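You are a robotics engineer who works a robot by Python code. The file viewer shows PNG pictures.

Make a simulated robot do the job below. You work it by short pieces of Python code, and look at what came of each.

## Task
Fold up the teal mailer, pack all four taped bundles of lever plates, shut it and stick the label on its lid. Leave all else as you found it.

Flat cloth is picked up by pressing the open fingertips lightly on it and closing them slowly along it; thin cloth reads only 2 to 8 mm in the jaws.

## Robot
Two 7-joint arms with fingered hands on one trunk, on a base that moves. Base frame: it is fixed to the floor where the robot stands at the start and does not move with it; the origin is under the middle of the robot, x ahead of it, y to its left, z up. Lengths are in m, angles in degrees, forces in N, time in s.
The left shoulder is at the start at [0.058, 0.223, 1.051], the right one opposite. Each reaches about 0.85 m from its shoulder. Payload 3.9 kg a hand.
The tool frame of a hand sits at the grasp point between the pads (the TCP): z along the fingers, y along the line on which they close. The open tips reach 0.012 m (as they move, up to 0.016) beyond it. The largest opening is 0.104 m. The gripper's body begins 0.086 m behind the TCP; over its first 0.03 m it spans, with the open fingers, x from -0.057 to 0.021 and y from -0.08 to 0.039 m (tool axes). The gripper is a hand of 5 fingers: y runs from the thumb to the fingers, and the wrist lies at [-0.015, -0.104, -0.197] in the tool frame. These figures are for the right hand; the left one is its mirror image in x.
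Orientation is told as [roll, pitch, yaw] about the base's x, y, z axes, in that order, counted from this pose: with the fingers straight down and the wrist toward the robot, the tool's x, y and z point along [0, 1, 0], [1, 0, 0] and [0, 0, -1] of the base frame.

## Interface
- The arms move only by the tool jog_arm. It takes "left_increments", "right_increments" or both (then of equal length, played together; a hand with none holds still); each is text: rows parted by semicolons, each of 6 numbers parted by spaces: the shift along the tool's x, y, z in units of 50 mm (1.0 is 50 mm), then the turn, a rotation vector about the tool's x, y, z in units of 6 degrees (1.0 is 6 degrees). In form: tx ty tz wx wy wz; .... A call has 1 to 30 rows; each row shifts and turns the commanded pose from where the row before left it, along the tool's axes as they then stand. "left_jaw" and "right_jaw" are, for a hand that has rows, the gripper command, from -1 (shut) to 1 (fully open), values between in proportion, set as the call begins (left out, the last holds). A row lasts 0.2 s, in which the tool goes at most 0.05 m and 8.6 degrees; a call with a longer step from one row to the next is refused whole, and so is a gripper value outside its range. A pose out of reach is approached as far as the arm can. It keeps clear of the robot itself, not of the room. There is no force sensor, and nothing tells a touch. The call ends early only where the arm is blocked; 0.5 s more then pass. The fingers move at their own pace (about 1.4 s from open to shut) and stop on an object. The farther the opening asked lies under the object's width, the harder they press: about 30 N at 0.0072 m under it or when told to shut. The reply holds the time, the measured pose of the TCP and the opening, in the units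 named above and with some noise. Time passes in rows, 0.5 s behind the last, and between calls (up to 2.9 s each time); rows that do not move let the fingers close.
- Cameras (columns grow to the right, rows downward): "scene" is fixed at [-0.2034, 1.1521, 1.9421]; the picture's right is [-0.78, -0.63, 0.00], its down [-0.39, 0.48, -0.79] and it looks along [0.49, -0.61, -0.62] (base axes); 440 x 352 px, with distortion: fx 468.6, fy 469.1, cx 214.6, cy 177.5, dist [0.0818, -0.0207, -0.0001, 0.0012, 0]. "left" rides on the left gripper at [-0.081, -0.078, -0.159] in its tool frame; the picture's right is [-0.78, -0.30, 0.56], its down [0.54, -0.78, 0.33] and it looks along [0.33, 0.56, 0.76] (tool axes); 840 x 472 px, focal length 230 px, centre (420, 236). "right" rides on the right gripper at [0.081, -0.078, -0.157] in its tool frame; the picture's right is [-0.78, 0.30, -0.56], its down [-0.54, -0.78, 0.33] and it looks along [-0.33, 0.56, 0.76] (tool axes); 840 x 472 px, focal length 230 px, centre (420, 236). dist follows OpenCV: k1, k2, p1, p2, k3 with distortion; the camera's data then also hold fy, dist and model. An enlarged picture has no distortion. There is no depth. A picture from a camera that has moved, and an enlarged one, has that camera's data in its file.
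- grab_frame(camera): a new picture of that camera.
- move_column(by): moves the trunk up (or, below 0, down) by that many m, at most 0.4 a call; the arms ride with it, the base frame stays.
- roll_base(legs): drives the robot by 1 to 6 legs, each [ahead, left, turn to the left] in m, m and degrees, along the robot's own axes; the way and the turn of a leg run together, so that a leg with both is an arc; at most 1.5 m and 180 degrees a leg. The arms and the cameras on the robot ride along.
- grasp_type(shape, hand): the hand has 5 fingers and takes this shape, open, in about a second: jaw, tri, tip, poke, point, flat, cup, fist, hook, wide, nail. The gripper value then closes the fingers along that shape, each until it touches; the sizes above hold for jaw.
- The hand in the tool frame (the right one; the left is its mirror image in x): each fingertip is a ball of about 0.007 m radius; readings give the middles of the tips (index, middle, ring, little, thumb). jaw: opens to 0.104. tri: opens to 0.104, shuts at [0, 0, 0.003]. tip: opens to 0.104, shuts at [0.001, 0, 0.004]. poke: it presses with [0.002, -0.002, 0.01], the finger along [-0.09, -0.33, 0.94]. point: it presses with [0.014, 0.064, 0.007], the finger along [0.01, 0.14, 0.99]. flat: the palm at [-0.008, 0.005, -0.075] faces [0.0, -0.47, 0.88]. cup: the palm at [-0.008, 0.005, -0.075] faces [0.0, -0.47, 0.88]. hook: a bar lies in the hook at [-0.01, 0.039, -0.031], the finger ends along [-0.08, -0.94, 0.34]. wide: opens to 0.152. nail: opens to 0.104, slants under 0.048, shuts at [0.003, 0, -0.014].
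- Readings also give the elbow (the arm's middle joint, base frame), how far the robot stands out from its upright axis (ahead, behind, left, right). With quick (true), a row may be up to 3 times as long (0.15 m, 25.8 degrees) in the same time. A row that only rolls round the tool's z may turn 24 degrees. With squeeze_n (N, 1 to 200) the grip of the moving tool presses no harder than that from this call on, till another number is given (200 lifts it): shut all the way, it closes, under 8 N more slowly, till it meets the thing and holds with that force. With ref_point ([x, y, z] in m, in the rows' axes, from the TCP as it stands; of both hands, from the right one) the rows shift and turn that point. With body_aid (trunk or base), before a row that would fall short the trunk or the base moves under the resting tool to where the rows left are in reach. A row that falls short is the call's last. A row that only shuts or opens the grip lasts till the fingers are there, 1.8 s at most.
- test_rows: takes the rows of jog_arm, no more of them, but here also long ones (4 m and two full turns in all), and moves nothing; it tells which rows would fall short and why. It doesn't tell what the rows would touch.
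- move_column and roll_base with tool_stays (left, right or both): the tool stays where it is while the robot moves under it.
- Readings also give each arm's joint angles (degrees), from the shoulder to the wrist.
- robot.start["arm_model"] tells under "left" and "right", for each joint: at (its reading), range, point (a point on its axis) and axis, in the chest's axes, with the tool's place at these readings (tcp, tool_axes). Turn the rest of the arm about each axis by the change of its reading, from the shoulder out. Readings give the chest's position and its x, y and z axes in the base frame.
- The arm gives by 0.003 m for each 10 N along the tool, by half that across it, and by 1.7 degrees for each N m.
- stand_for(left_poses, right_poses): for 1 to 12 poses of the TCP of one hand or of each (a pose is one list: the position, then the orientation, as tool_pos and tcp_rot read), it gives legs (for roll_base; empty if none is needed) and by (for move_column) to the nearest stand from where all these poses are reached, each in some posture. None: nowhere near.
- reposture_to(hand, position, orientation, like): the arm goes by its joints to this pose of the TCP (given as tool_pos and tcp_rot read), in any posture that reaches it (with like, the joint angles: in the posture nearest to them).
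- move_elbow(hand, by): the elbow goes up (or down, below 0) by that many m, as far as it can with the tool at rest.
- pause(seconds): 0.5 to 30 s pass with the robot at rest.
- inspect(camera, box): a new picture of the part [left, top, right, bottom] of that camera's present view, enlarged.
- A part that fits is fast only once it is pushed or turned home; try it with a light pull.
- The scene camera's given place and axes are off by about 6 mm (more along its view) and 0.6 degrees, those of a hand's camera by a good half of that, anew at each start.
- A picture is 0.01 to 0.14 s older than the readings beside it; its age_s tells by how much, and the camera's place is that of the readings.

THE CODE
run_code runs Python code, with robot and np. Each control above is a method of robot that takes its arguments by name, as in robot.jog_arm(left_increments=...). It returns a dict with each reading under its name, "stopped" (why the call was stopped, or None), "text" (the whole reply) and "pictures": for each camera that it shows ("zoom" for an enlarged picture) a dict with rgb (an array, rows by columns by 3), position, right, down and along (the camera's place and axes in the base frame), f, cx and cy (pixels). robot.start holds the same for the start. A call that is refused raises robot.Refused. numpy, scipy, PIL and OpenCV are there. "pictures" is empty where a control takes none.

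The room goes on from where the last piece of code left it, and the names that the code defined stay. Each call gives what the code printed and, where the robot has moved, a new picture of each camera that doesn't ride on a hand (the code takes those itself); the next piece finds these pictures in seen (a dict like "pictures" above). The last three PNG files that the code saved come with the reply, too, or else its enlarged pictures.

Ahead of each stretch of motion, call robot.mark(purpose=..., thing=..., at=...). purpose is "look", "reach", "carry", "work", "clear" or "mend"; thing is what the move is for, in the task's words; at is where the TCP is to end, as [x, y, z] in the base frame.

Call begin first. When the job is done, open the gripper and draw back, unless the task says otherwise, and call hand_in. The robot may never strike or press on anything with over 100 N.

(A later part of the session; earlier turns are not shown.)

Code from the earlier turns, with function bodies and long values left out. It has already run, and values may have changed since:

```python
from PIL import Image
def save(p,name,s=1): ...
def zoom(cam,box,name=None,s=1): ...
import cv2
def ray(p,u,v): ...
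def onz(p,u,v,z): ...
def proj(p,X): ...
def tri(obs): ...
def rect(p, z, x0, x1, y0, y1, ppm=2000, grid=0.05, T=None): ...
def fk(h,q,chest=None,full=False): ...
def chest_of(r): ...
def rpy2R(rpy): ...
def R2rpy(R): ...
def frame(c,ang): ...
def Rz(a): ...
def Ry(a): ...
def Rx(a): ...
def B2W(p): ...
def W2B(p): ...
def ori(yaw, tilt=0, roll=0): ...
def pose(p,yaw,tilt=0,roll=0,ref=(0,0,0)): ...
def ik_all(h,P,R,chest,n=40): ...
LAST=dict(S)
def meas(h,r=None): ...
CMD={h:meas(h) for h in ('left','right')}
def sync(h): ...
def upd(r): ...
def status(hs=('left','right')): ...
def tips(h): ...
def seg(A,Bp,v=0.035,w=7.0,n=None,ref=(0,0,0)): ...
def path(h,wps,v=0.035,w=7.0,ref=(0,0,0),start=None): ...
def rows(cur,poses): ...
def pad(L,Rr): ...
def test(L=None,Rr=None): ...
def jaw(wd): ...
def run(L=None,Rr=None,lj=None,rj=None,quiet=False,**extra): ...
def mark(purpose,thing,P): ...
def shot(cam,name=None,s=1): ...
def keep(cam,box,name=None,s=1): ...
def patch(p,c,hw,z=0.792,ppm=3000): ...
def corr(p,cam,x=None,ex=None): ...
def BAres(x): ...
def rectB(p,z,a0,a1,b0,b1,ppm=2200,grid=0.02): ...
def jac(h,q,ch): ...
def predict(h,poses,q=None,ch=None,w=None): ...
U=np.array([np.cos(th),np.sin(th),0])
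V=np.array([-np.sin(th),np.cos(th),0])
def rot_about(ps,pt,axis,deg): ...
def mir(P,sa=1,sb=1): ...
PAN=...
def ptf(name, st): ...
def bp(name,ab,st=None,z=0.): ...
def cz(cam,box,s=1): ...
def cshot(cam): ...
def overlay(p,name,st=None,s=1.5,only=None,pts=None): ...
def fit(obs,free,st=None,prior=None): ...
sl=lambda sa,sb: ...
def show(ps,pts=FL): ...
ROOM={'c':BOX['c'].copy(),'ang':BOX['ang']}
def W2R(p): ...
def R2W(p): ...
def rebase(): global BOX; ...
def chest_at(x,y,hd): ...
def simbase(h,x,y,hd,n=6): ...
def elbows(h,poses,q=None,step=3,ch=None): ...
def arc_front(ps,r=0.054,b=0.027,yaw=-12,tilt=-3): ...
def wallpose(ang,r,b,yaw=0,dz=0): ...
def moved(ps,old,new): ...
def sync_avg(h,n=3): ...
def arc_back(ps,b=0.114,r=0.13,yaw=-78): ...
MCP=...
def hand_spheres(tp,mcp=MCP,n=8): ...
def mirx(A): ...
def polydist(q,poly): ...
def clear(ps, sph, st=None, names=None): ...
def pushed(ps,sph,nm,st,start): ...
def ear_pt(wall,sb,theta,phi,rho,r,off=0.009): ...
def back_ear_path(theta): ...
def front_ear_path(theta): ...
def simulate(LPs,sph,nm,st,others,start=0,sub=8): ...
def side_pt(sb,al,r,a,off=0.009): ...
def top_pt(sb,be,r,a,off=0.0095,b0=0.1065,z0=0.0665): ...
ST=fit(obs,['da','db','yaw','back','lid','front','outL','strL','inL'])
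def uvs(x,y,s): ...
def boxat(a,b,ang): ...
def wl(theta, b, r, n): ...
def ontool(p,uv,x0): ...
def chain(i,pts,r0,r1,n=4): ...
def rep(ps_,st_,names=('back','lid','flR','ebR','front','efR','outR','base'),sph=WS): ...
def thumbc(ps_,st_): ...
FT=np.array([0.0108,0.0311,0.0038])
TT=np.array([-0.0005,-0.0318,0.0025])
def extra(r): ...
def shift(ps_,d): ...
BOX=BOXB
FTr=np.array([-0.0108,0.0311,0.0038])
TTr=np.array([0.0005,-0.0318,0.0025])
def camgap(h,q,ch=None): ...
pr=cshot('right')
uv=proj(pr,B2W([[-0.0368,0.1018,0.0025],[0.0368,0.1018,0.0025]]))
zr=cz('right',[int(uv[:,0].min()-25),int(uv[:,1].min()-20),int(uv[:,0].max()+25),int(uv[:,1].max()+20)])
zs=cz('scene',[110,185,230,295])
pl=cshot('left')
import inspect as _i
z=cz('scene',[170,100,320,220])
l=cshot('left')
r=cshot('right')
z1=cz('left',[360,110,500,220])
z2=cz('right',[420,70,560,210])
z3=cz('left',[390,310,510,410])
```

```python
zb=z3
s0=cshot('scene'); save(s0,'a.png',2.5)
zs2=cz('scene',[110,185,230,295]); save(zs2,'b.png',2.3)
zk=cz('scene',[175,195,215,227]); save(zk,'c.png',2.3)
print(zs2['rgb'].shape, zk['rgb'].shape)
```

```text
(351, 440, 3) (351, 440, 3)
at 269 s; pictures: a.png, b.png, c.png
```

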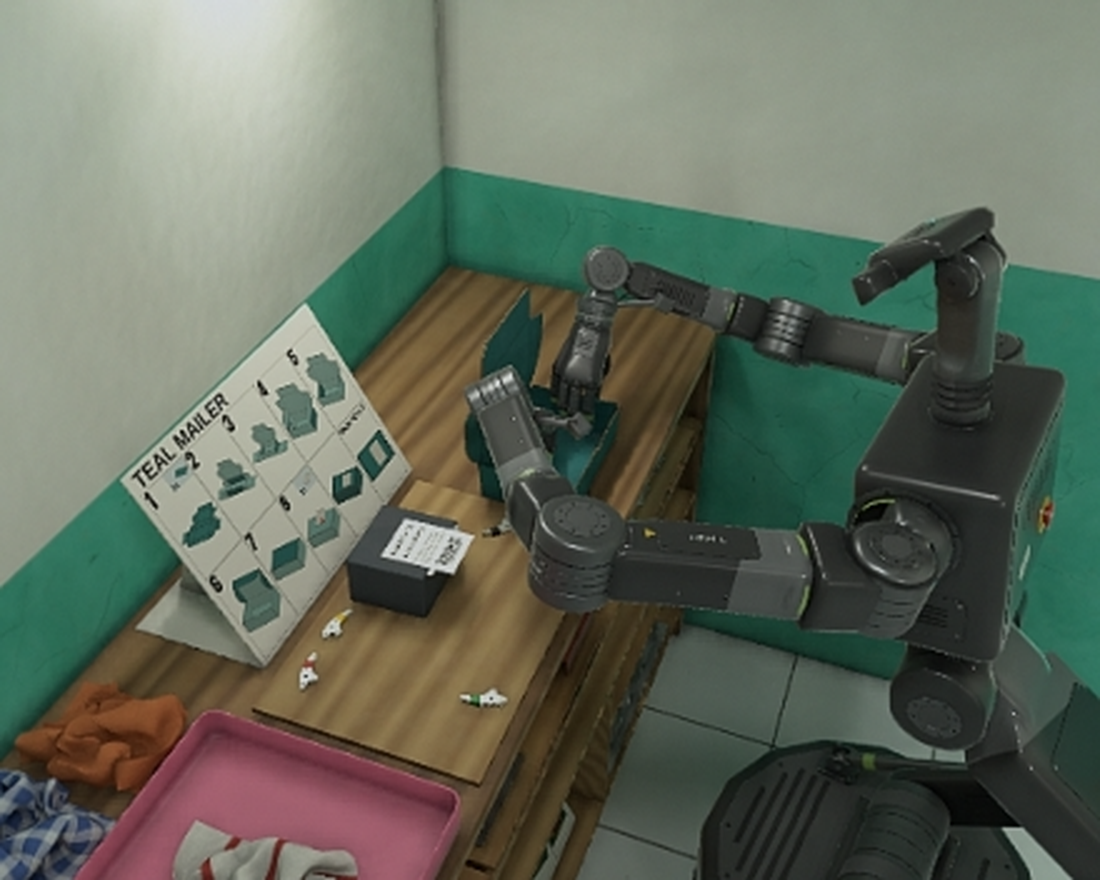

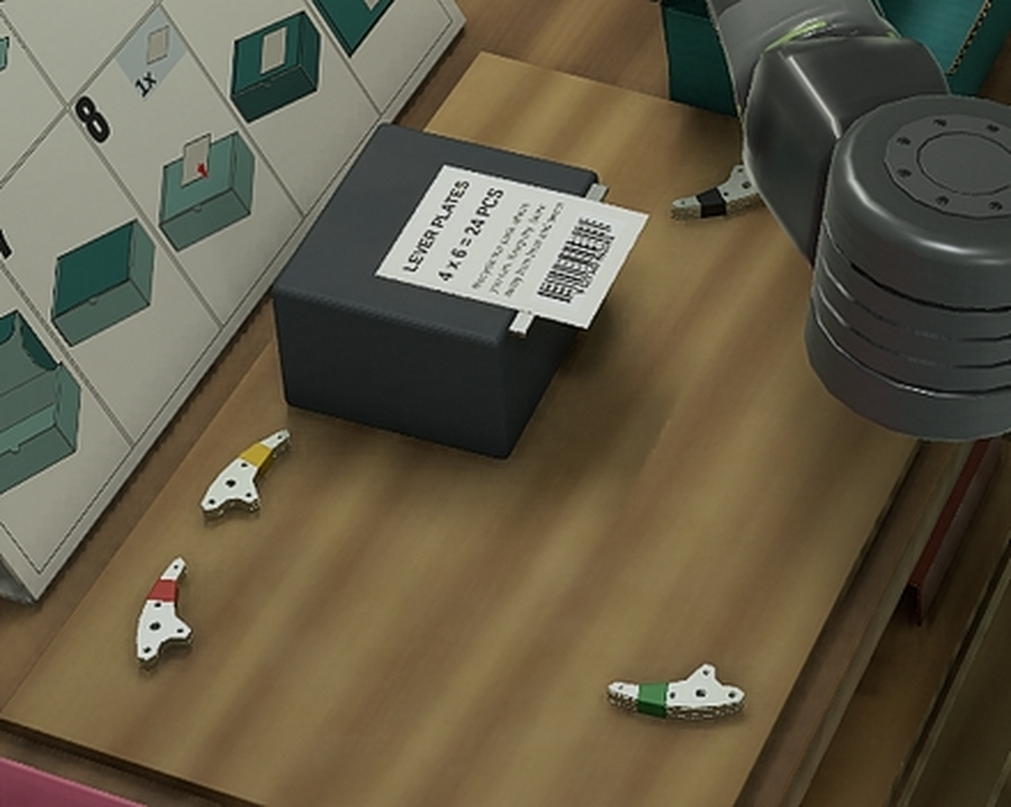

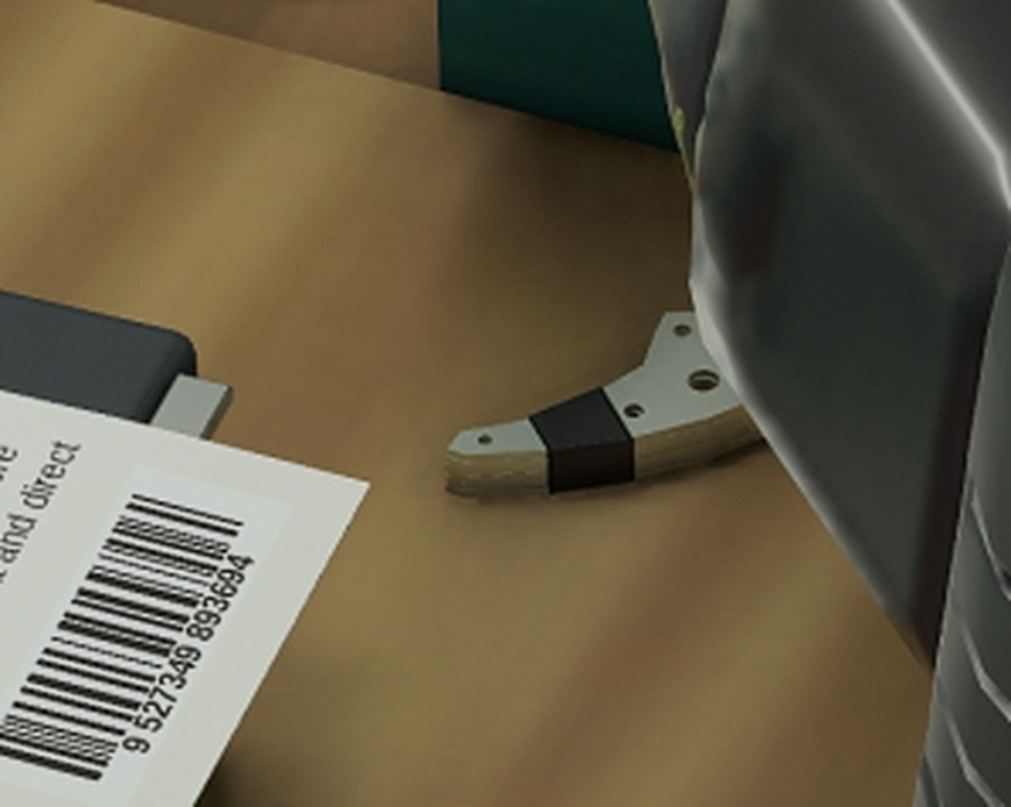

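```python
# black: holes in left zoom zb (x1.3) and scene zoom zk (x2.3)
pairs={'big':((578,263),(703,379)),'mid':((564,343),(634,410)),'tip':((503,475),(485,439)),'ear':((523,219),(682,330))}
for k,(a,b) in pairs.items():
    X,e=tri([(zb,*uvs(*a,1.3)),(zk,*uvs(*b,2.3))]); print(k,W2R(X).round(4),W2B(X).round(4),e)
# thickness from tape edge
for (t,bt) in [((549,452),(551,493)),((634,440),(634,479))]:
    Xt=onz(zk,*uvs(*t,2.3),0.818)
    best=min(np.arange(0,0.02,0.0002),key=lambda h:np.linalg.norm(proj(zk,Xt-[0,0,h])-np.array(uvs(*bt,2.3))))
    print('thick',best)
zy=cz('scene',[114,240,154,280]); save(zy,'a.png',2.3)
zg=cz('scene',[178,266,210,292]); save(zg,'b.png',2.3)
```

```text
big [-0.0051  0.3306  0.0157] [0.0064 0.1627 0.0157] [0.0, 0.0]
mid [0.0016 0.34   0.0156] [0.0133 0.172  0.0156] [0.0, 0.0]
tip [0.0188 0.3534 0.0157] [0.0305 0.1853 0.0157] [0.0, 0.0]
ear [0.0019 0.3216 0.0153] [0.0133 0.1536 0.0153] [0.0001, 0.0001]
thick 0.0078000000000000005
thick 0.0074
at 269 s; pictures: a.png, b.png
```

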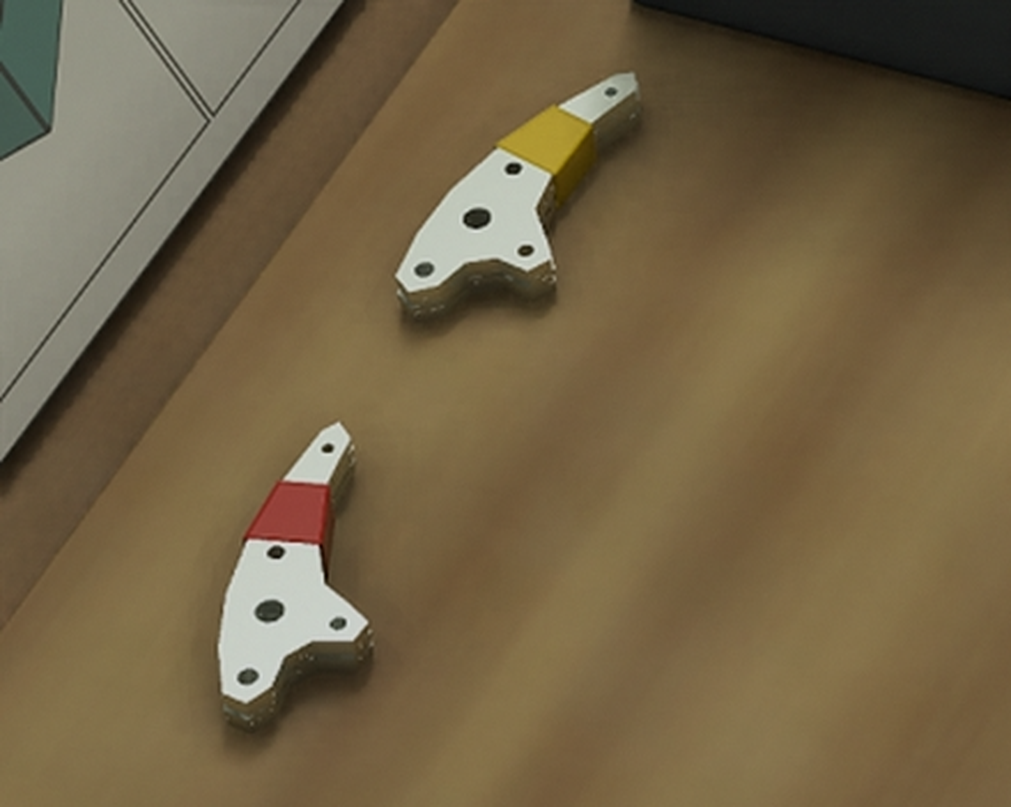

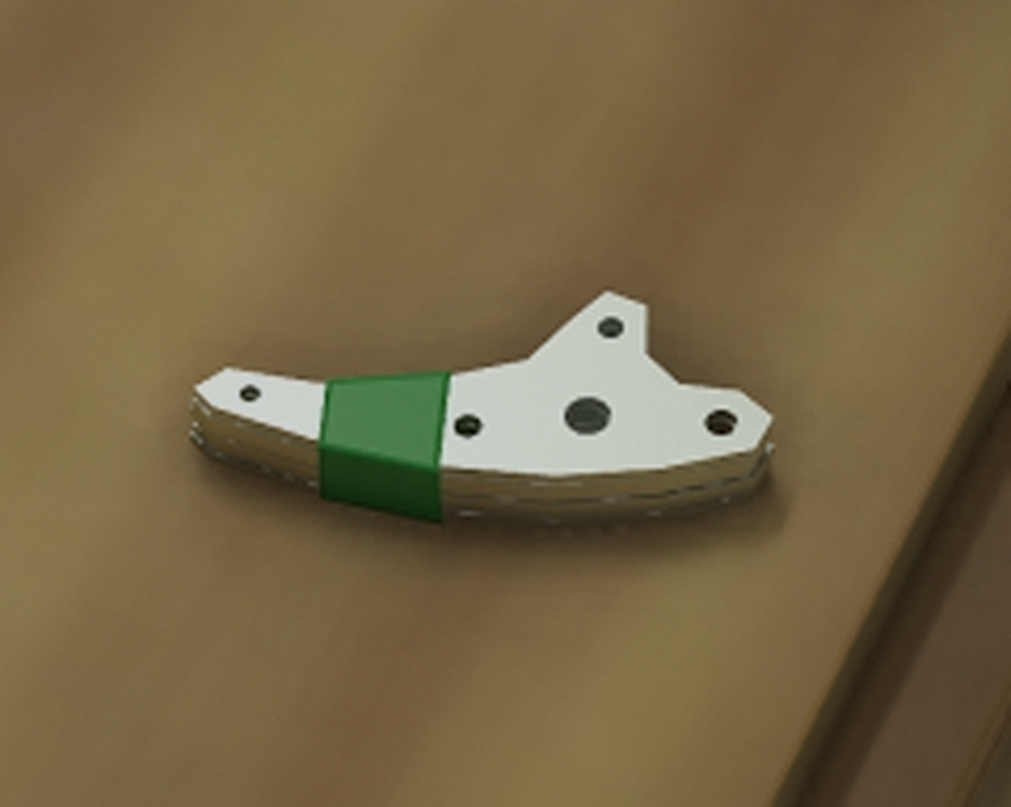

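```python
ZT=0.8156
def P3(p,xy,s): return onz(p,*uvs(*xy,s),ZT)
holes={'black':(zb,1.3,dict(big=(578,263),mid=(564,343),tip=(503,475),ear=(523,219),end=(605,180))),
 'yellow':(zy,2.3,dict(big=(477,217),mid=(513,168),tip=(610,91),ear=(525,250),end=(424,269))),
 'red':(zy,2.3,dict(big=(269,610),mid=(276,551),tip=(328,448),ear=(338,623),end=(247,677))),
 'green':(zg,2.3,dict(big=(587,415),mid=(467,425),tip=(249,393),ear=(610,327),end=(721,421)))}
def bframe(H):
    o=H['big'];x=H['tip']-H['end'];x[2]=0;x/=np.linalg.norm(x);return o,np.degrees(np.arctan2(x[1],x[0]))
BU={}
for k,(p,s,h) in holes.items():
    H={n:P3(p,v,s) for n,v in h.items()};o,ang=bframe(H);BU[k]=(o,ang)
    print(k,'world',o.round(4),'room',W2R(o).round(4),'box',W2B(o).round(4),'ang box',round(ang-BOX['ang'],1),{n:((Rz(ang).T@(v-o))[:2]*1000).round(1).tolist() for n,v in H.items()})
outl=[(194,389),(227,367),(327,381),(449,373),(529,357),(607,290),(646,305),(646,352),(680,383),(738,389),(773,416),(756,450),(660,468),(555,475),(441,466),(320,441),(212,408)]
o,ang=BU['green'];OUT=np.array([(Rz(ang).T@(P3(zg,v,2.3)-o))[:2] for v in outl]);print((OUT*1000).round(1).tolist())
x,y=OUT.T;x1,y1=np.roll(x,-1),np.roll(y,-1);cr=x*y1-x1*y;A=cr.sum()/2;print('area',A*1e6,'cg',((x+x1)*cr).sum()/6/A*1000,((y+y1)*cr).sum()/6/A*1000)
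import matplotlib;matplotlib.use('Agg');import matplotlib.pyplot as plt
plt.figure(figsize=(8,5));plt.plot(*(np.r_[OUT,OUT[:1]].T*1000));plt.axis('equal');plt.grid();plt.savefig('a.png')
```

```text
black world [0.596  0.2041 0.8156] room [-0.005   0.3306  0.0156] box [0.0065 0.1626 0.0156] ang box 43.7 {'big': [0.0, 0.0], 'mid': [11.4, 2.1], 'tip': [33.1, -0.3], 'ear': [-1.3, -11.2], 'end': [-13.1, -0.3]}
yellow world [0.6466 0.497  0.8156] room [0.1322 0.5942 0.0156] box [0.146  0.4251 0.0156] ang box -101.7 {'big': [0.0, 0.0], 'mid': [11.3, 2.1], 'tip': [32.9, -0.2], 'ear': [-1.3, -11.0], 'end': [-13.2, -0.2]}
red world [0.6117 0.5734 0.8156] room [0.1222 0.6776 0.0156] box [0.1367 0.5086 0.0156] ang box -76.2 {'big': [0.0, 0.0], 'mid': [11.6, 2.1], 'tip': [33.0, -0.3], 'ear': [-1.2, -11.1], 'end': [-13.3, -0.3]}
green world [0.4101 0.4556 0.8156] room [-0.1057  0.6266  0.0156] box [-0.0915  0.4596  0.0156] ang box 16.7 {'big': [0.0, 0.0], 'mid': [11.5, 2.1], 'tip': [33.1, -0.2], 'ear': [-1.2, -11.1], 'end': [-13.1, -0.2]}
[[38.5, -0.3], [35.6, -3.3], [25.7, -2.3], [13.9, -4.2], [6.4, -6.7], [-0.4, -15.6], [-4.4, -14.1], [-5.0, -8.2], [-8.7, -4.6], [-14.4, -4.3], [-18.1, -1.2], [-16.8, 3.1], [-7.7, 6.0], [2.4, 7.6], [13.5, 7.3], [25.5, 5.1], [36.5, 1.9]]
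area -620.8533360250108 cg 6.808979952586455 -0.5642774217248925
Traceback (most recent call last):
  File "code150", line 17, in <module>
    import matplotlib;matplotlib.use('Agg');import matplotlib.pyplot as plt
    ^^^^^^^^^^^^^^^^^
ModuleNotFoundError: No module named 'matplotlib'
at 269 s; pictures: none, as the robot has not moved
```

```python
Pm=W2B(meas('right')[0])
r0=pose(Pm,89,-7)
r1=pose([-0.022,-0.113,0.092],89,-5)
r2=pose([-0.018,-0.1085,0.088],89,-3)
r3=pose([-0.018,-0.1085,0.068],89,-3)
RP=[r0]+path('right',[r1,r2,r3],v=0.02,start=r0)
Q=elbows('right',RP,step=1);print([camgap('right',q) for q in Q]);test(None,RP)
print(MCP)
```

```text
r 0 [ 81.  21. -48.  59.  84. -98. -67.] elbow uvz 0.33 -0.41 0.96 wrist 0.61 -0.34 1.05
r 1 [  82.   21.  -47.   58.   85. -100.  -67.] elbow uvz 0.33 -0.4 0.97 wrist 0.62 -0.35 1.06
r 2 [  84.   20.  -46.   57.   86. -101.  -66.] elbow uvz 0.34 -0.4 0.98 wrist 0.62 -0.35 1.08
r 3 [  86.   20.  -46.   56.   87. -102.  -66.] elbow uvz 0.34 -0.4 0.99 wrist 0.62 -0.35 1.1
r 4 [  86.   19.  -45.   54.   87. -101.  -67.] elbow uvz 0.34 -0.4 0.99 wrist 0.62 -0.35 1.09
r 5 [  84.   20.  -46.   54.   87. -100.  -68.] elbow uvz 0.34 -0.4 0.98 wrist 0.62 -0.35 1.07
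[0.049, 0.048, 0.047, 0.046, 0.046, 0.046]
TEST: every row is in reach
[[-0.01   0.029 -0.077]
 [ 0.009  0.031 -0.077]
 [ 0.027  0.027 -0.078]
 [ 0.044  0.019 -0.08 ]
 [-0.02  -0.02  -0.092]]
at 269 s; pictures: scene
```

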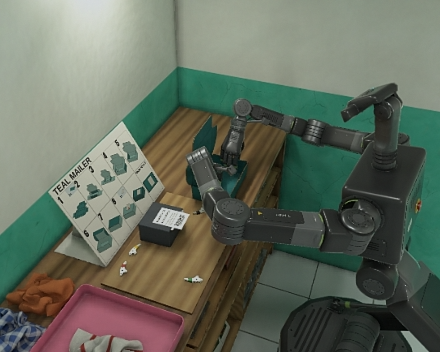

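```python
mark('work','right wall of the teal mailer (press its top down)',r3[0])
run(None,[shift(r0,[0,0,-0.004]),shift(r0,[0,0,0.001])]+path('right',[r1],v=0.028,start=r0),rj=jaw(0.032))
z1=cz('left',[360,110,500,220]); save(z1,'a.png',1.3)
r_=cshot('right');save(r_,'b.png',1.5)
print(tips('right').round(4))
```

```text
right box [-0.0237 -0.1138  0.0957] err mm [-1.7 -0.8  3.7] deg [ 0.1 -0.2  0.2] w 0.0346 jaw q [85.9, 21.1, -46.3, 58.4, 87.7, -102.0, -64.5] elbow u,v,z 0.34 -0.41 0.9909
stopped None t 270.6 base [0.0384, -0.0136, 8.0] chest [0.06, -0.0108, 1.0576]
[[-0.0296 -0.0855  0.0889]
 [-0.0108 -0.087   0.0892]
 [ 0.0041 -0.0862  0.0936]
 [ 0.0196 -0.0878  0.1064]
 [-0.0243 -0.1373  0.094 ]]
at 271 s; pictures: scene, a.png, b.png
```

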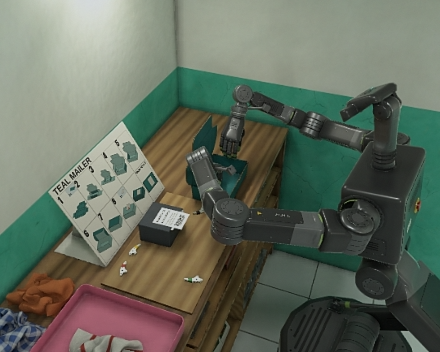

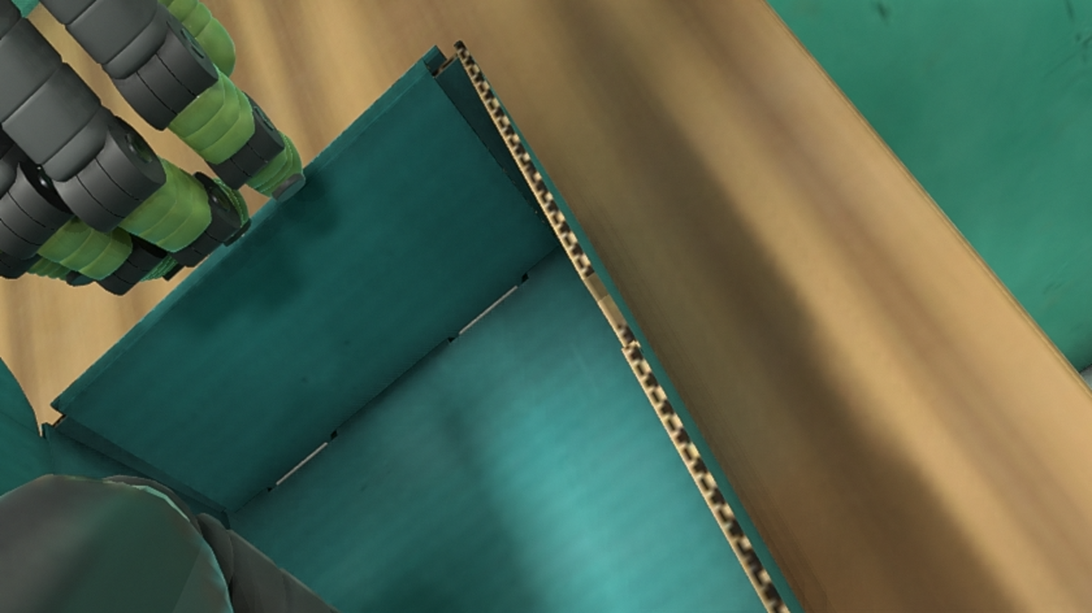

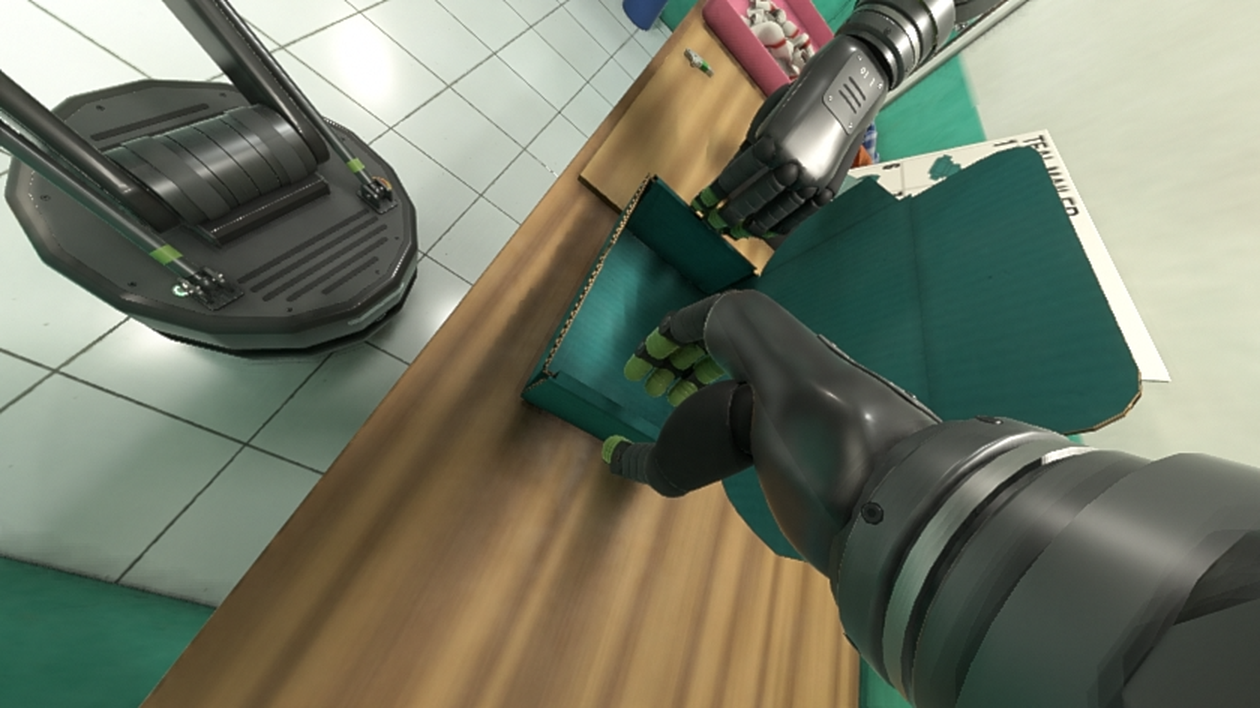

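```python
run(None,seg(CMD['right'],r2,n=3)+seg(r2,r3,n=3)+[r3],rj=-1,squeeze_n=40)
print(tips('right').round(4))
z1=cz('left',[360,110,500,220]); save(z1,'a.png',1.3)
z2=cz('right',[400,90,540,230]); save(z2,'b.png',1.3)
```

```text
right box [-0.0191 -0.1072  0.0766] err mm [-1.1  1.3  8.6] deg [ 0.3 -0.8 -0.1] w 0.0 jaw q [83.6, 20.7, -45.5, 57.3, 87.7, -99.5, -66.4] elbow u,v,z 0.34 -0.41 0.9798
stopped None t 272.6 base [0.0384, -0.0136, 8.1] chest [0.0589, -0.0096, 1.0566]
[[-0.0244 -0.1004  0.0721]
 [-0.0085 -0.1004  0.0744]
 [ 0.0085 -0.1042  0.077 ]
 [ 0.0241 -0.1008  0.0894]
 [-0.0202 -0.1119  0.074 ]]
at 273 s; pictures: scene, a.png, b.png
```

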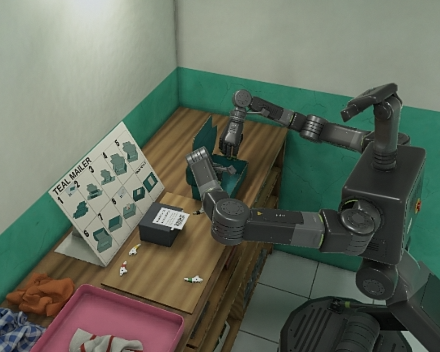

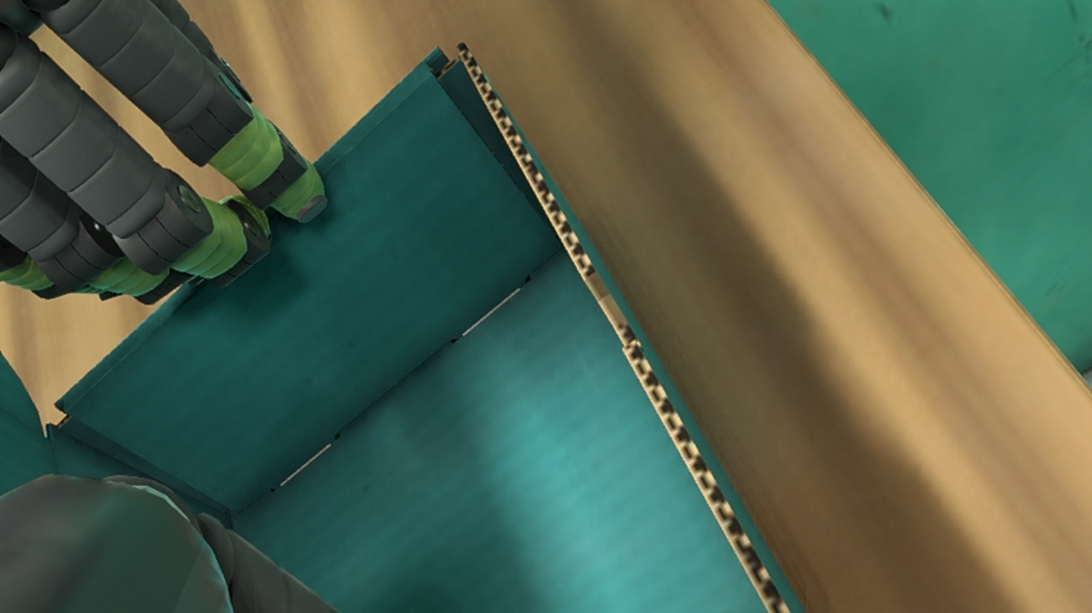

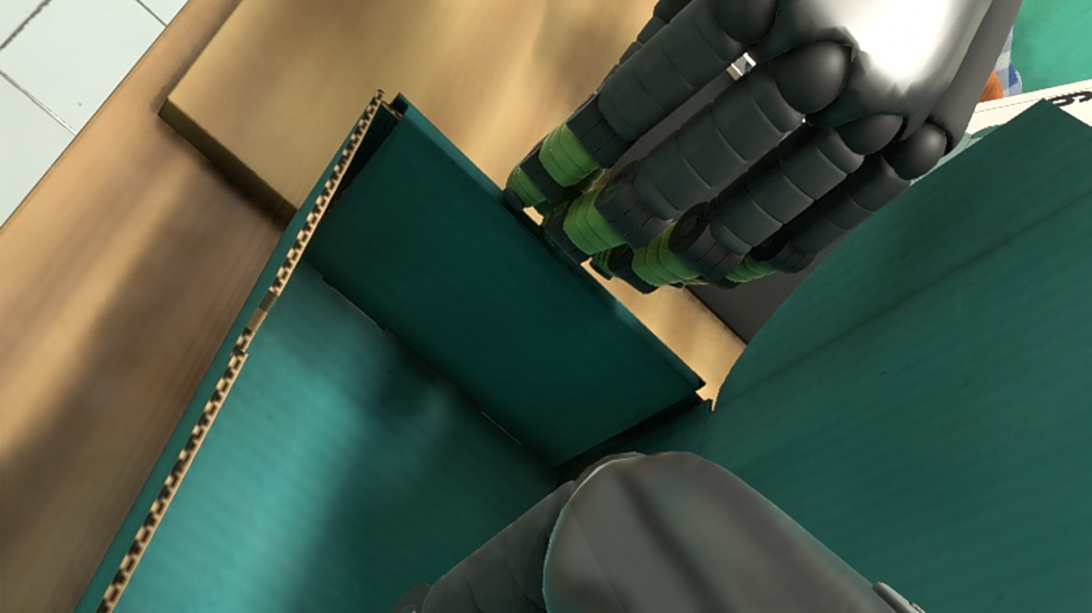

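```python
def zat(cam,Xw,half=14):
    p=cshot(cam);u,v=proj(p,Xw);hw=half*p['rgb'].shape[1]/p['rgb'].shape[0]
    return cz(cam,[int(u-hw),int(v-half),int(u+hw),int(v+half)])
ims=[]
for cam,b in(('left',-0.1018),('right',0.1018)):
    row=[]
    for a in(-0.0368,0.0368):
        z=zat(cam,B2W([a,b,0.003]),14);im=z['rgb'].astype(float)
        im=np.clip((im/np.percentile(im,97))**0.7*220,0,255).astype(np.uint8);row.append(cv2.resize(im,(630,354)))
    ims.append(np.hstack(row))
Image.fromarray(np.vstack(ims)).save('a.png')
```

```text
at 273 s; pictures: a.png
```

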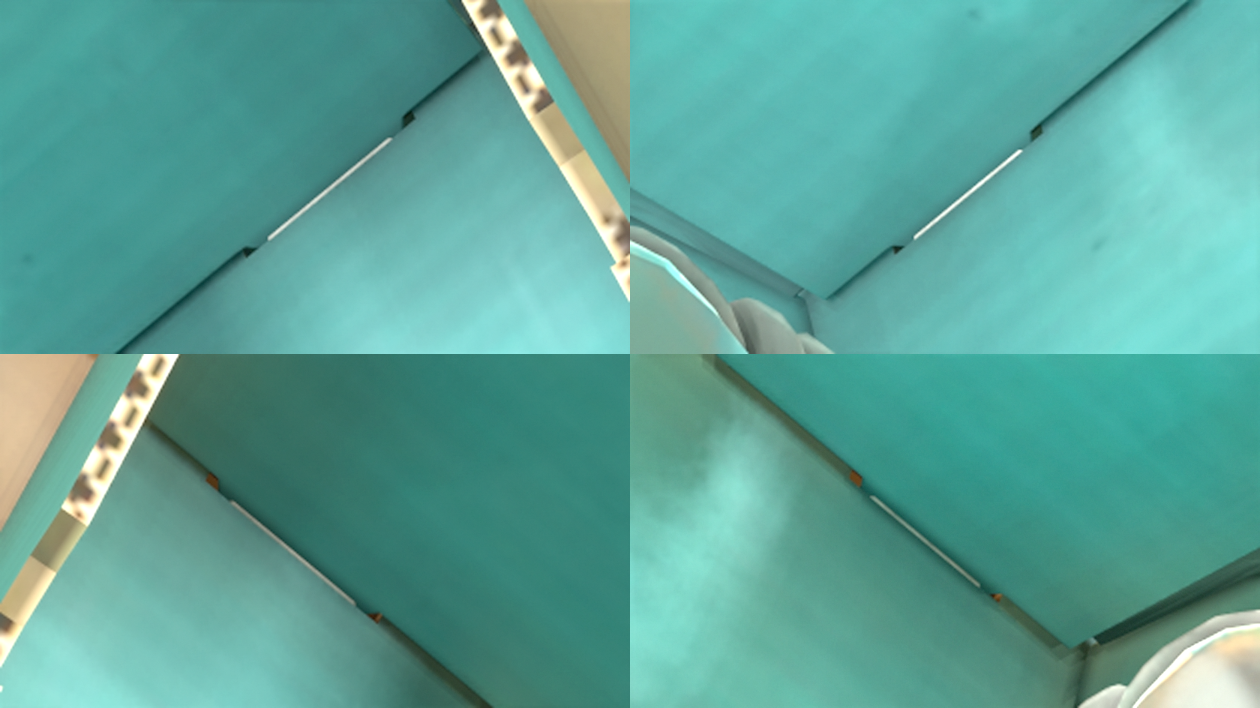

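```python
print(LAST['text'])
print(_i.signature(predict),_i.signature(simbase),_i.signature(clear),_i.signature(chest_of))
print(FT,TT,FTr,TTr)
for k in('lid','flL','flR','tuck','back'): print(k,PAN[k])
```

```text
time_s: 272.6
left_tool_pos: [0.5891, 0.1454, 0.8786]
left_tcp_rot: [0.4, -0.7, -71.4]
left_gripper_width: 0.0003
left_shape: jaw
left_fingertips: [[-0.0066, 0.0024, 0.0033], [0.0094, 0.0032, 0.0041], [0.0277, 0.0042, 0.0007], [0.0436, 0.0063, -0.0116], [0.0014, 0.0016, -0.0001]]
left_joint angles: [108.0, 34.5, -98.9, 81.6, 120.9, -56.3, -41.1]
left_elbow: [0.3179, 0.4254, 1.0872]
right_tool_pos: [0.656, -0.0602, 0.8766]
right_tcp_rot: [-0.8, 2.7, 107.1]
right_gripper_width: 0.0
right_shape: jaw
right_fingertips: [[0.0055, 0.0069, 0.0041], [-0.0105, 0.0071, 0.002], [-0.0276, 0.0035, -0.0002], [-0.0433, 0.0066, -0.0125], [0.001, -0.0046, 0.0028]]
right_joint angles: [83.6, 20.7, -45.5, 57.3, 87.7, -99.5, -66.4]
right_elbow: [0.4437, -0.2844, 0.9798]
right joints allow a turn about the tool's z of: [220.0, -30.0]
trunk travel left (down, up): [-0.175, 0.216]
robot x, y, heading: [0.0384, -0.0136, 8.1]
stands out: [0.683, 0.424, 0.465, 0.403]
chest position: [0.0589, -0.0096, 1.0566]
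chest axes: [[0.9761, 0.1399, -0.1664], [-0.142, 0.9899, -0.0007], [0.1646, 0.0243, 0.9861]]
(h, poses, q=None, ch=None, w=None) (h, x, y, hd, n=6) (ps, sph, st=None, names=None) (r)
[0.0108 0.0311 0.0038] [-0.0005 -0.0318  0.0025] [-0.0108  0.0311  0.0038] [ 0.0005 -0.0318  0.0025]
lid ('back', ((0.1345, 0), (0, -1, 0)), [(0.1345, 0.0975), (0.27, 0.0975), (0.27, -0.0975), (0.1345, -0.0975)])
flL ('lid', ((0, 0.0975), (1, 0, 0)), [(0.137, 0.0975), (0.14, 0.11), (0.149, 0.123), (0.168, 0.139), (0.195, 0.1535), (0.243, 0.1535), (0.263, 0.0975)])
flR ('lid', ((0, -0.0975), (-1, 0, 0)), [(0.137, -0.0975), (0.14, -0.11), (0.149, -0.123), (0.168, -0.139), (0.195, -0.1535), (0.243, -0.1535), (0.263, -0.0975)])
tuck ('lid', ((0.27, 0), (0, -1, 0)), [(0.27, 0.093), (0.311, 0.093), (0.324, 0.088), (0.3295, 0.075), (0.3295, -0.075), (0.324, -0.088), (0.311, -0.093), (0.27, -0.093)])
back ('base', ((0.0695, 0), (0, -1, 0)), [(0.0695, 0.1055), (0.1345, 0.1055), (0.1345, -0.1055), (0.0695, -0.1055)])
at 273 s; pictures: none, as the robot has not moved
```

```python
z=cz('scene',[170,100,290,200]); overlay(z,'a.png',s=2.3,only=['lid','tuck','flL','flR','front','back','outL','outR'])
r=cshot('right'); overlay(r,'b.png',s=1.5,only=['lid','tuck','flL','flR','front','back','outL','outR'])
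l=cshot('left'); overlay(l,'c.png',s=1.5,only=['lid','tuck','flL','flR','front','back','outL','outR'])
```

```text
at 273 s; pictures: a.png, b.png, c.png
```

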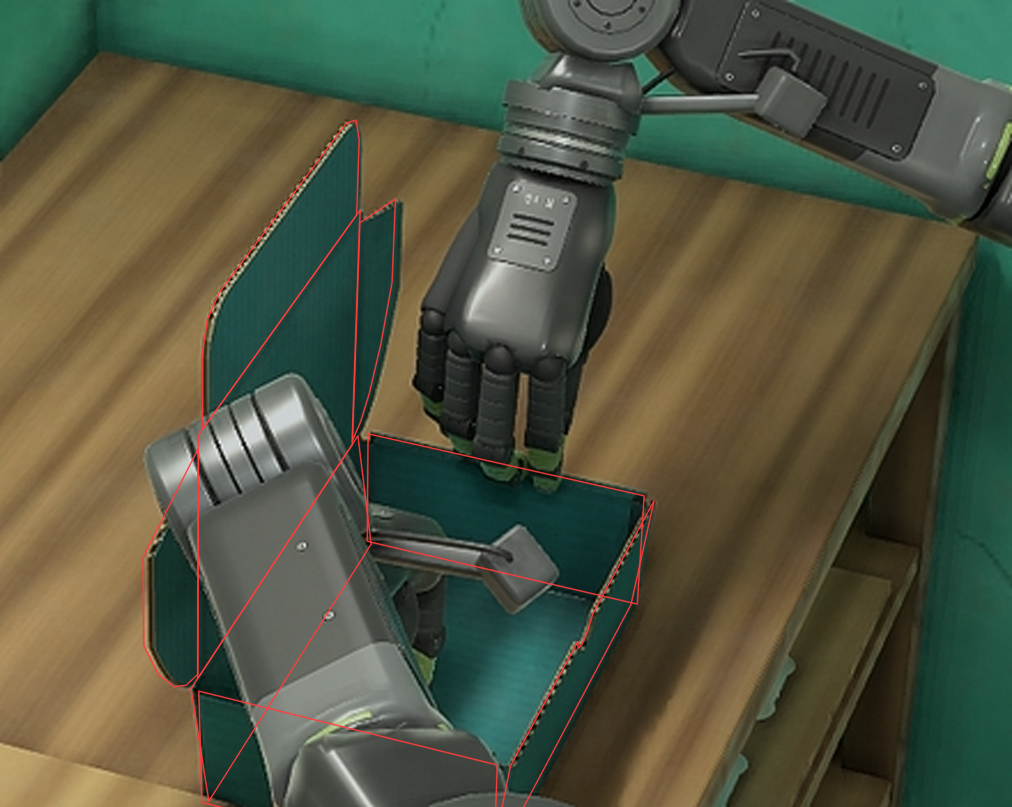

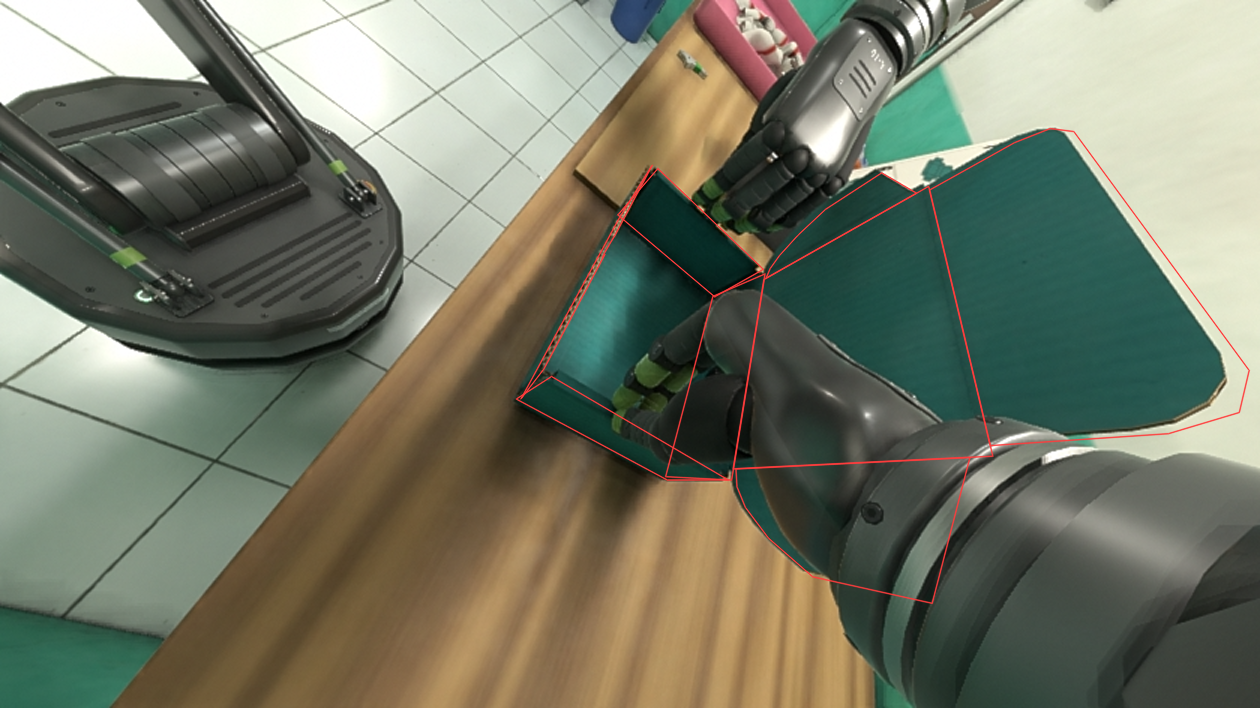

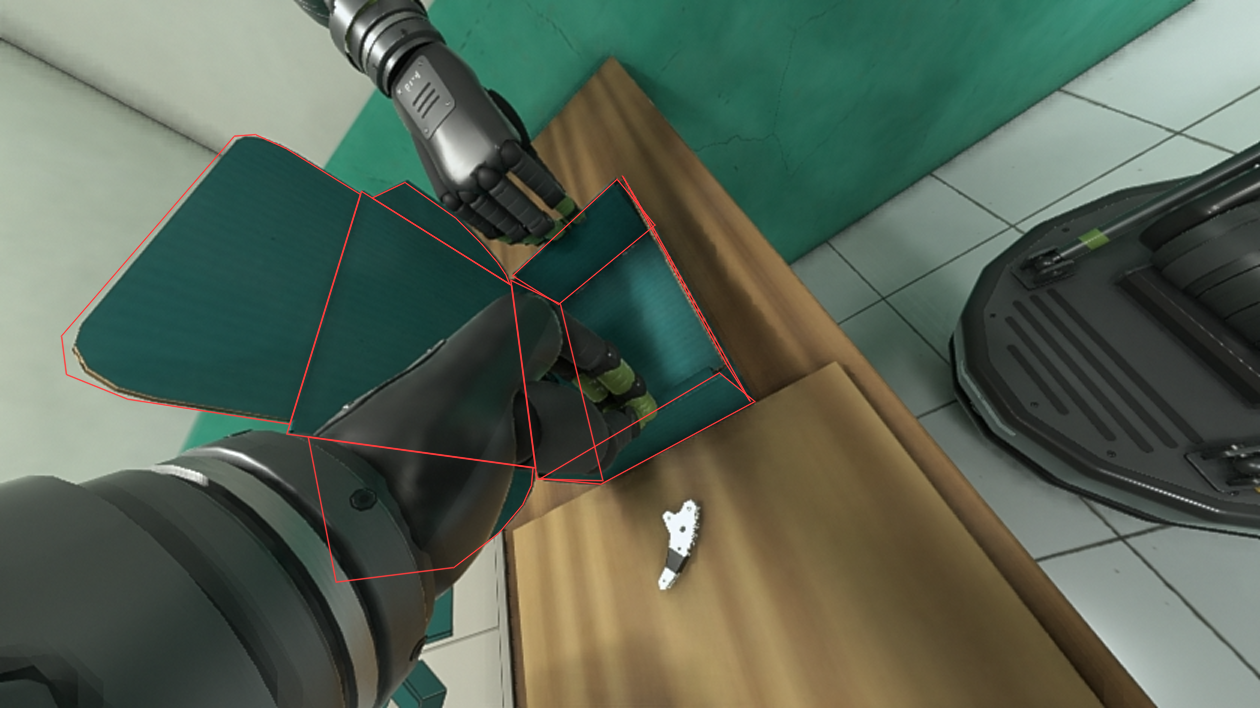

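```python
def armrep(h,wps,start=None,q=None,ch=None,lab=None):
    ch=ch or chest_of(LAST);cur=start or CMD[h];allp=[];idx=[]
    for w in wps:
        allp+=seg(cur,w[:2],0.03,7);cur=w[:2];idx.append(len(allp)-1)
    Q=predict(h,allp,q,ch)
    for j,i in enumerate(idx):
        P_,A_,pts=fk(h,Q[i],ch,True)[:3]
        print(h[0],lab[j] if lab else j,Q[i].round(),'err %.0f'%(1000*np.linalg.norm(P_-allp[i][0])),'elb',np.round([pts[3]@U,pts[3]@V,pts[3][2]],2),'wr',np.round([pts[5]@U,pts[5]@V,pts[5][2]],2),'cam',camgap(h,Q[i],ch))
    return allp,Q
for yaw,tl,rl in[(50,23,25),(40,30,25),(30,35,25),(60,35,10)]:
    print(yaw,tl,rl)
    w=[pose([-0.02,-0.16,0.13],80,5),pose([0.04,-0.21,0.16],(80+yaw)/2,tl*.7,rl*.5,TTr),pose([0.095,-0.185,0.165],yaw,tl,rl,TTr),pose([0.09,-0.14,0.165],yaw,tl,rl,TTr),pose([0.04,-0.098,0.16],yaw,tl,rl,TTr),pose([-0.025,-0.098,0.10],yaw,tl,rl,TTr)]
    ap,Q=armrep('right',w)
print(robot.start['arm_model']['right'])
```

```text
50 23 25
r 0 [  86.   26.  -39.   54.   92. -101.  -64.] err 0 elb [ 0.32 -0.43  1.  ] wr [ 0.6  -0.43  1.12] cam 0.05
r 1 [  88.   26.  -35.   47.   97. -100.  -51.] err 73 elb [ 0.32 -0.43  1.01] wr [ 0.6  -0.47  1.13] cam 0.068
r 2 [105.  11. -30.  -4.  95. -94. -64.] err 71 elb [ 0.36 -0.36  1.1 ] wr [ 0.64 -0.48  1.09] cam 0.057
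r 3 [ 96.  12. -31.  18.  95. -90. -52.] err 56 elb [ 0.36 -0.36  1.05] wr [ 0.65 -0.44  1.09] cam 0.075
r 4 [107.   3. -31.  -9.  95. -90. -64.] err 0 elb [ 0.37 -0.31  1.11] wr [ 0.66 -0.41  1.09] cam 0.062
r 5 [117.  -4. -31. -47.  95. -91. -90.] err 0 elb [ 0.36 -0.27  1.16] wr [ 0.59 -0.41  1.03] cam 0.047
40 30 25
r 0 [  86.   26.  -39.   54.   92. -101.  -64.] err 0 elb [ 0.32 -0.43  1.  ] wr [ 0.6  -0.43  1.12] cam 0.05
r 1 [ 97.  22. -33.  37.  90. -98. -53.] err 59 elb [ 0.34 -0.41  1.05] wr [ 0.61 -0.47  1.18] cam 0.066
r 2 [ 87.  18. -22.  32.  94. -86. -47.] err 67 elb [ 0.34 -0.4   1.  ] wr [ 0.63 -0.48  1.07] cam 0.083
r 3 [110.   6. -23. -17.  92. -82. -70.] err 34 elb [ 0.36 -0.33  1.13] wr [ 0.64 -0.45  1.08] cam 0.066
r 4 [118.   1. -22. -36.  94. -80. -80.] err 0 elb [ 0.35 -0.3   1.17] wr [ 0.62 -0.42  1.07] cam 0.065
r 5 [ 122.   -0.  -20.  -60.   96.  -81. -100.] err 0 elb [ 0.35 -0.29  1.2 ] wr [ 0.55 -0.42  1.01] cam 0.065
30 35 25
r 0 [  86.   26.  -39.   54.   92. -101.  -64.] err 0 elb [ 0.32 -0.43  1.  ] wr [ 0.6  -0.43  1.12] cam 0.05
r 1 [116.   7. -35. -28.  93. -95. -88.] err 36 elb [ 0.35 -0.33  1.16] wr [ 0.6  -0.5   1.11] cam 0.04
r 2 [ 98.  15. -27.   7. 101. -74. -60.] err 0 elb [ 0.36 -0.38  1.06] wr [ 0.63 -0.5   1.07] cam 0.083
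r 3 [ 85.  19. -29.  37. 100. -67. -42.] err 0 elb [ 0.34 -0.4   0.99] wr [ 0.63 -0.45  1.07] cam 0.099
r 4 [ 73.  26. -31.  66.  96. -60. -25.] err 0 elb [ 0.3  -0.43  0.94] wr [ 0.58 -0.41  1.06] cam 0.107
r 5 [ 58.  34. -29.  86.  96. -54. -22.] err 0 elb [ 0.24 -0.46  0.88] wr [ 0.51 -0.41  1.  ] cam 0.107
60 35 10
r 0 [  86.   26.  -39.   54.   92. -101.  -64.] err 0 elb [ 0.32 -0.43  1.  ] wr [ 0.6  -0.43  1.12] cam 0.05
r 1 [ 139.   -8.  -43.  -81.   87. -105. -127.] err 196 elb [ 0.3  -0.23  1.27] wr [ 0.45 -0.46  1.13] cam 0.066
r 2 [109.   9. -29. -14.  98. -94. -86.] err 65 elb [ 0.36 -0.34  1.12] wr [ 0.63 -0.48  1.08] cam 0.041
r 3 [  52. -324.   41.  -48.  310. -378.   42.] err 844 elb [ 0.2  -0.48  0.87] wr [ 0.23 -0.47  0.57] cam 0.107
r 4 [ -80.  151.  456. -315.  695. -655. -248.] err 0 elb [ 0.32 -0.44  1.06] wr [ 0.63 -0.42  1.08] cam 0.089
r 5 [ -87.  137.  455. -289.  694. -668. -249.] err 0 elb [ 0.27 -0.5   1.02] wr [ 0.56 -0.42  1.02] cam 0.099
{'at': [88.11, 72.38, -53.77, 120.42, 73.17, -87.47, 43.99], 'range': [[-66.0, 170.0], [-23.0, 147.0], [-147.0, 147.0], [2.0, 144.0], [-164.0, 164.0], [-115.0, 115.0], [-172.0, 172.0]], 'point': [[0.0378, -0.1521, 0.0006], [0.0378, -0.2216, 0.0007], [0.0675, -0.3153, -0.0001], [0.1526, -0.529, 0.0093], [0.2166, -0.4758, 0.0626], [0.3246, -0.3332, 0.1639], [0.3647, -0.3333, 0.1262]], 'axis': [[-0.0002, -1.0, 0.0013], [-0.031, -0.0013, -0.9995], [0.3024, -0.9532, -0.0081], [-0.538, -0.1777, 0.824], [0.5254, 0.6937, 0.4927], [0.4751, -0.7196, 0.5064], [0.7283, -0.0014, -0.6853]], 'slides': [False, False, False, False, False, False, False], 'tcp': [0.461, -0.3185, -0.0128], 'tool_axes': [[0.0011, 1.0, -0.0009], [0.9856, -0.001, 0.1692], [0.1692, -0.001, -0.9856]]}
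at 273 s; pictures: none, as the robot has not moved
```

```python
zr=cz('right',[110,30,330,280]); save(zr,'a.png',1.3)
zl=cz('left',[600,120,840,370]); save(zl,'b.png',1.3)
z=cz('scene',[200,230,440,351]); save(z,'c.png',2.3)
```

```text
at 273 s; pictures: a.png, b.png, c.png
```

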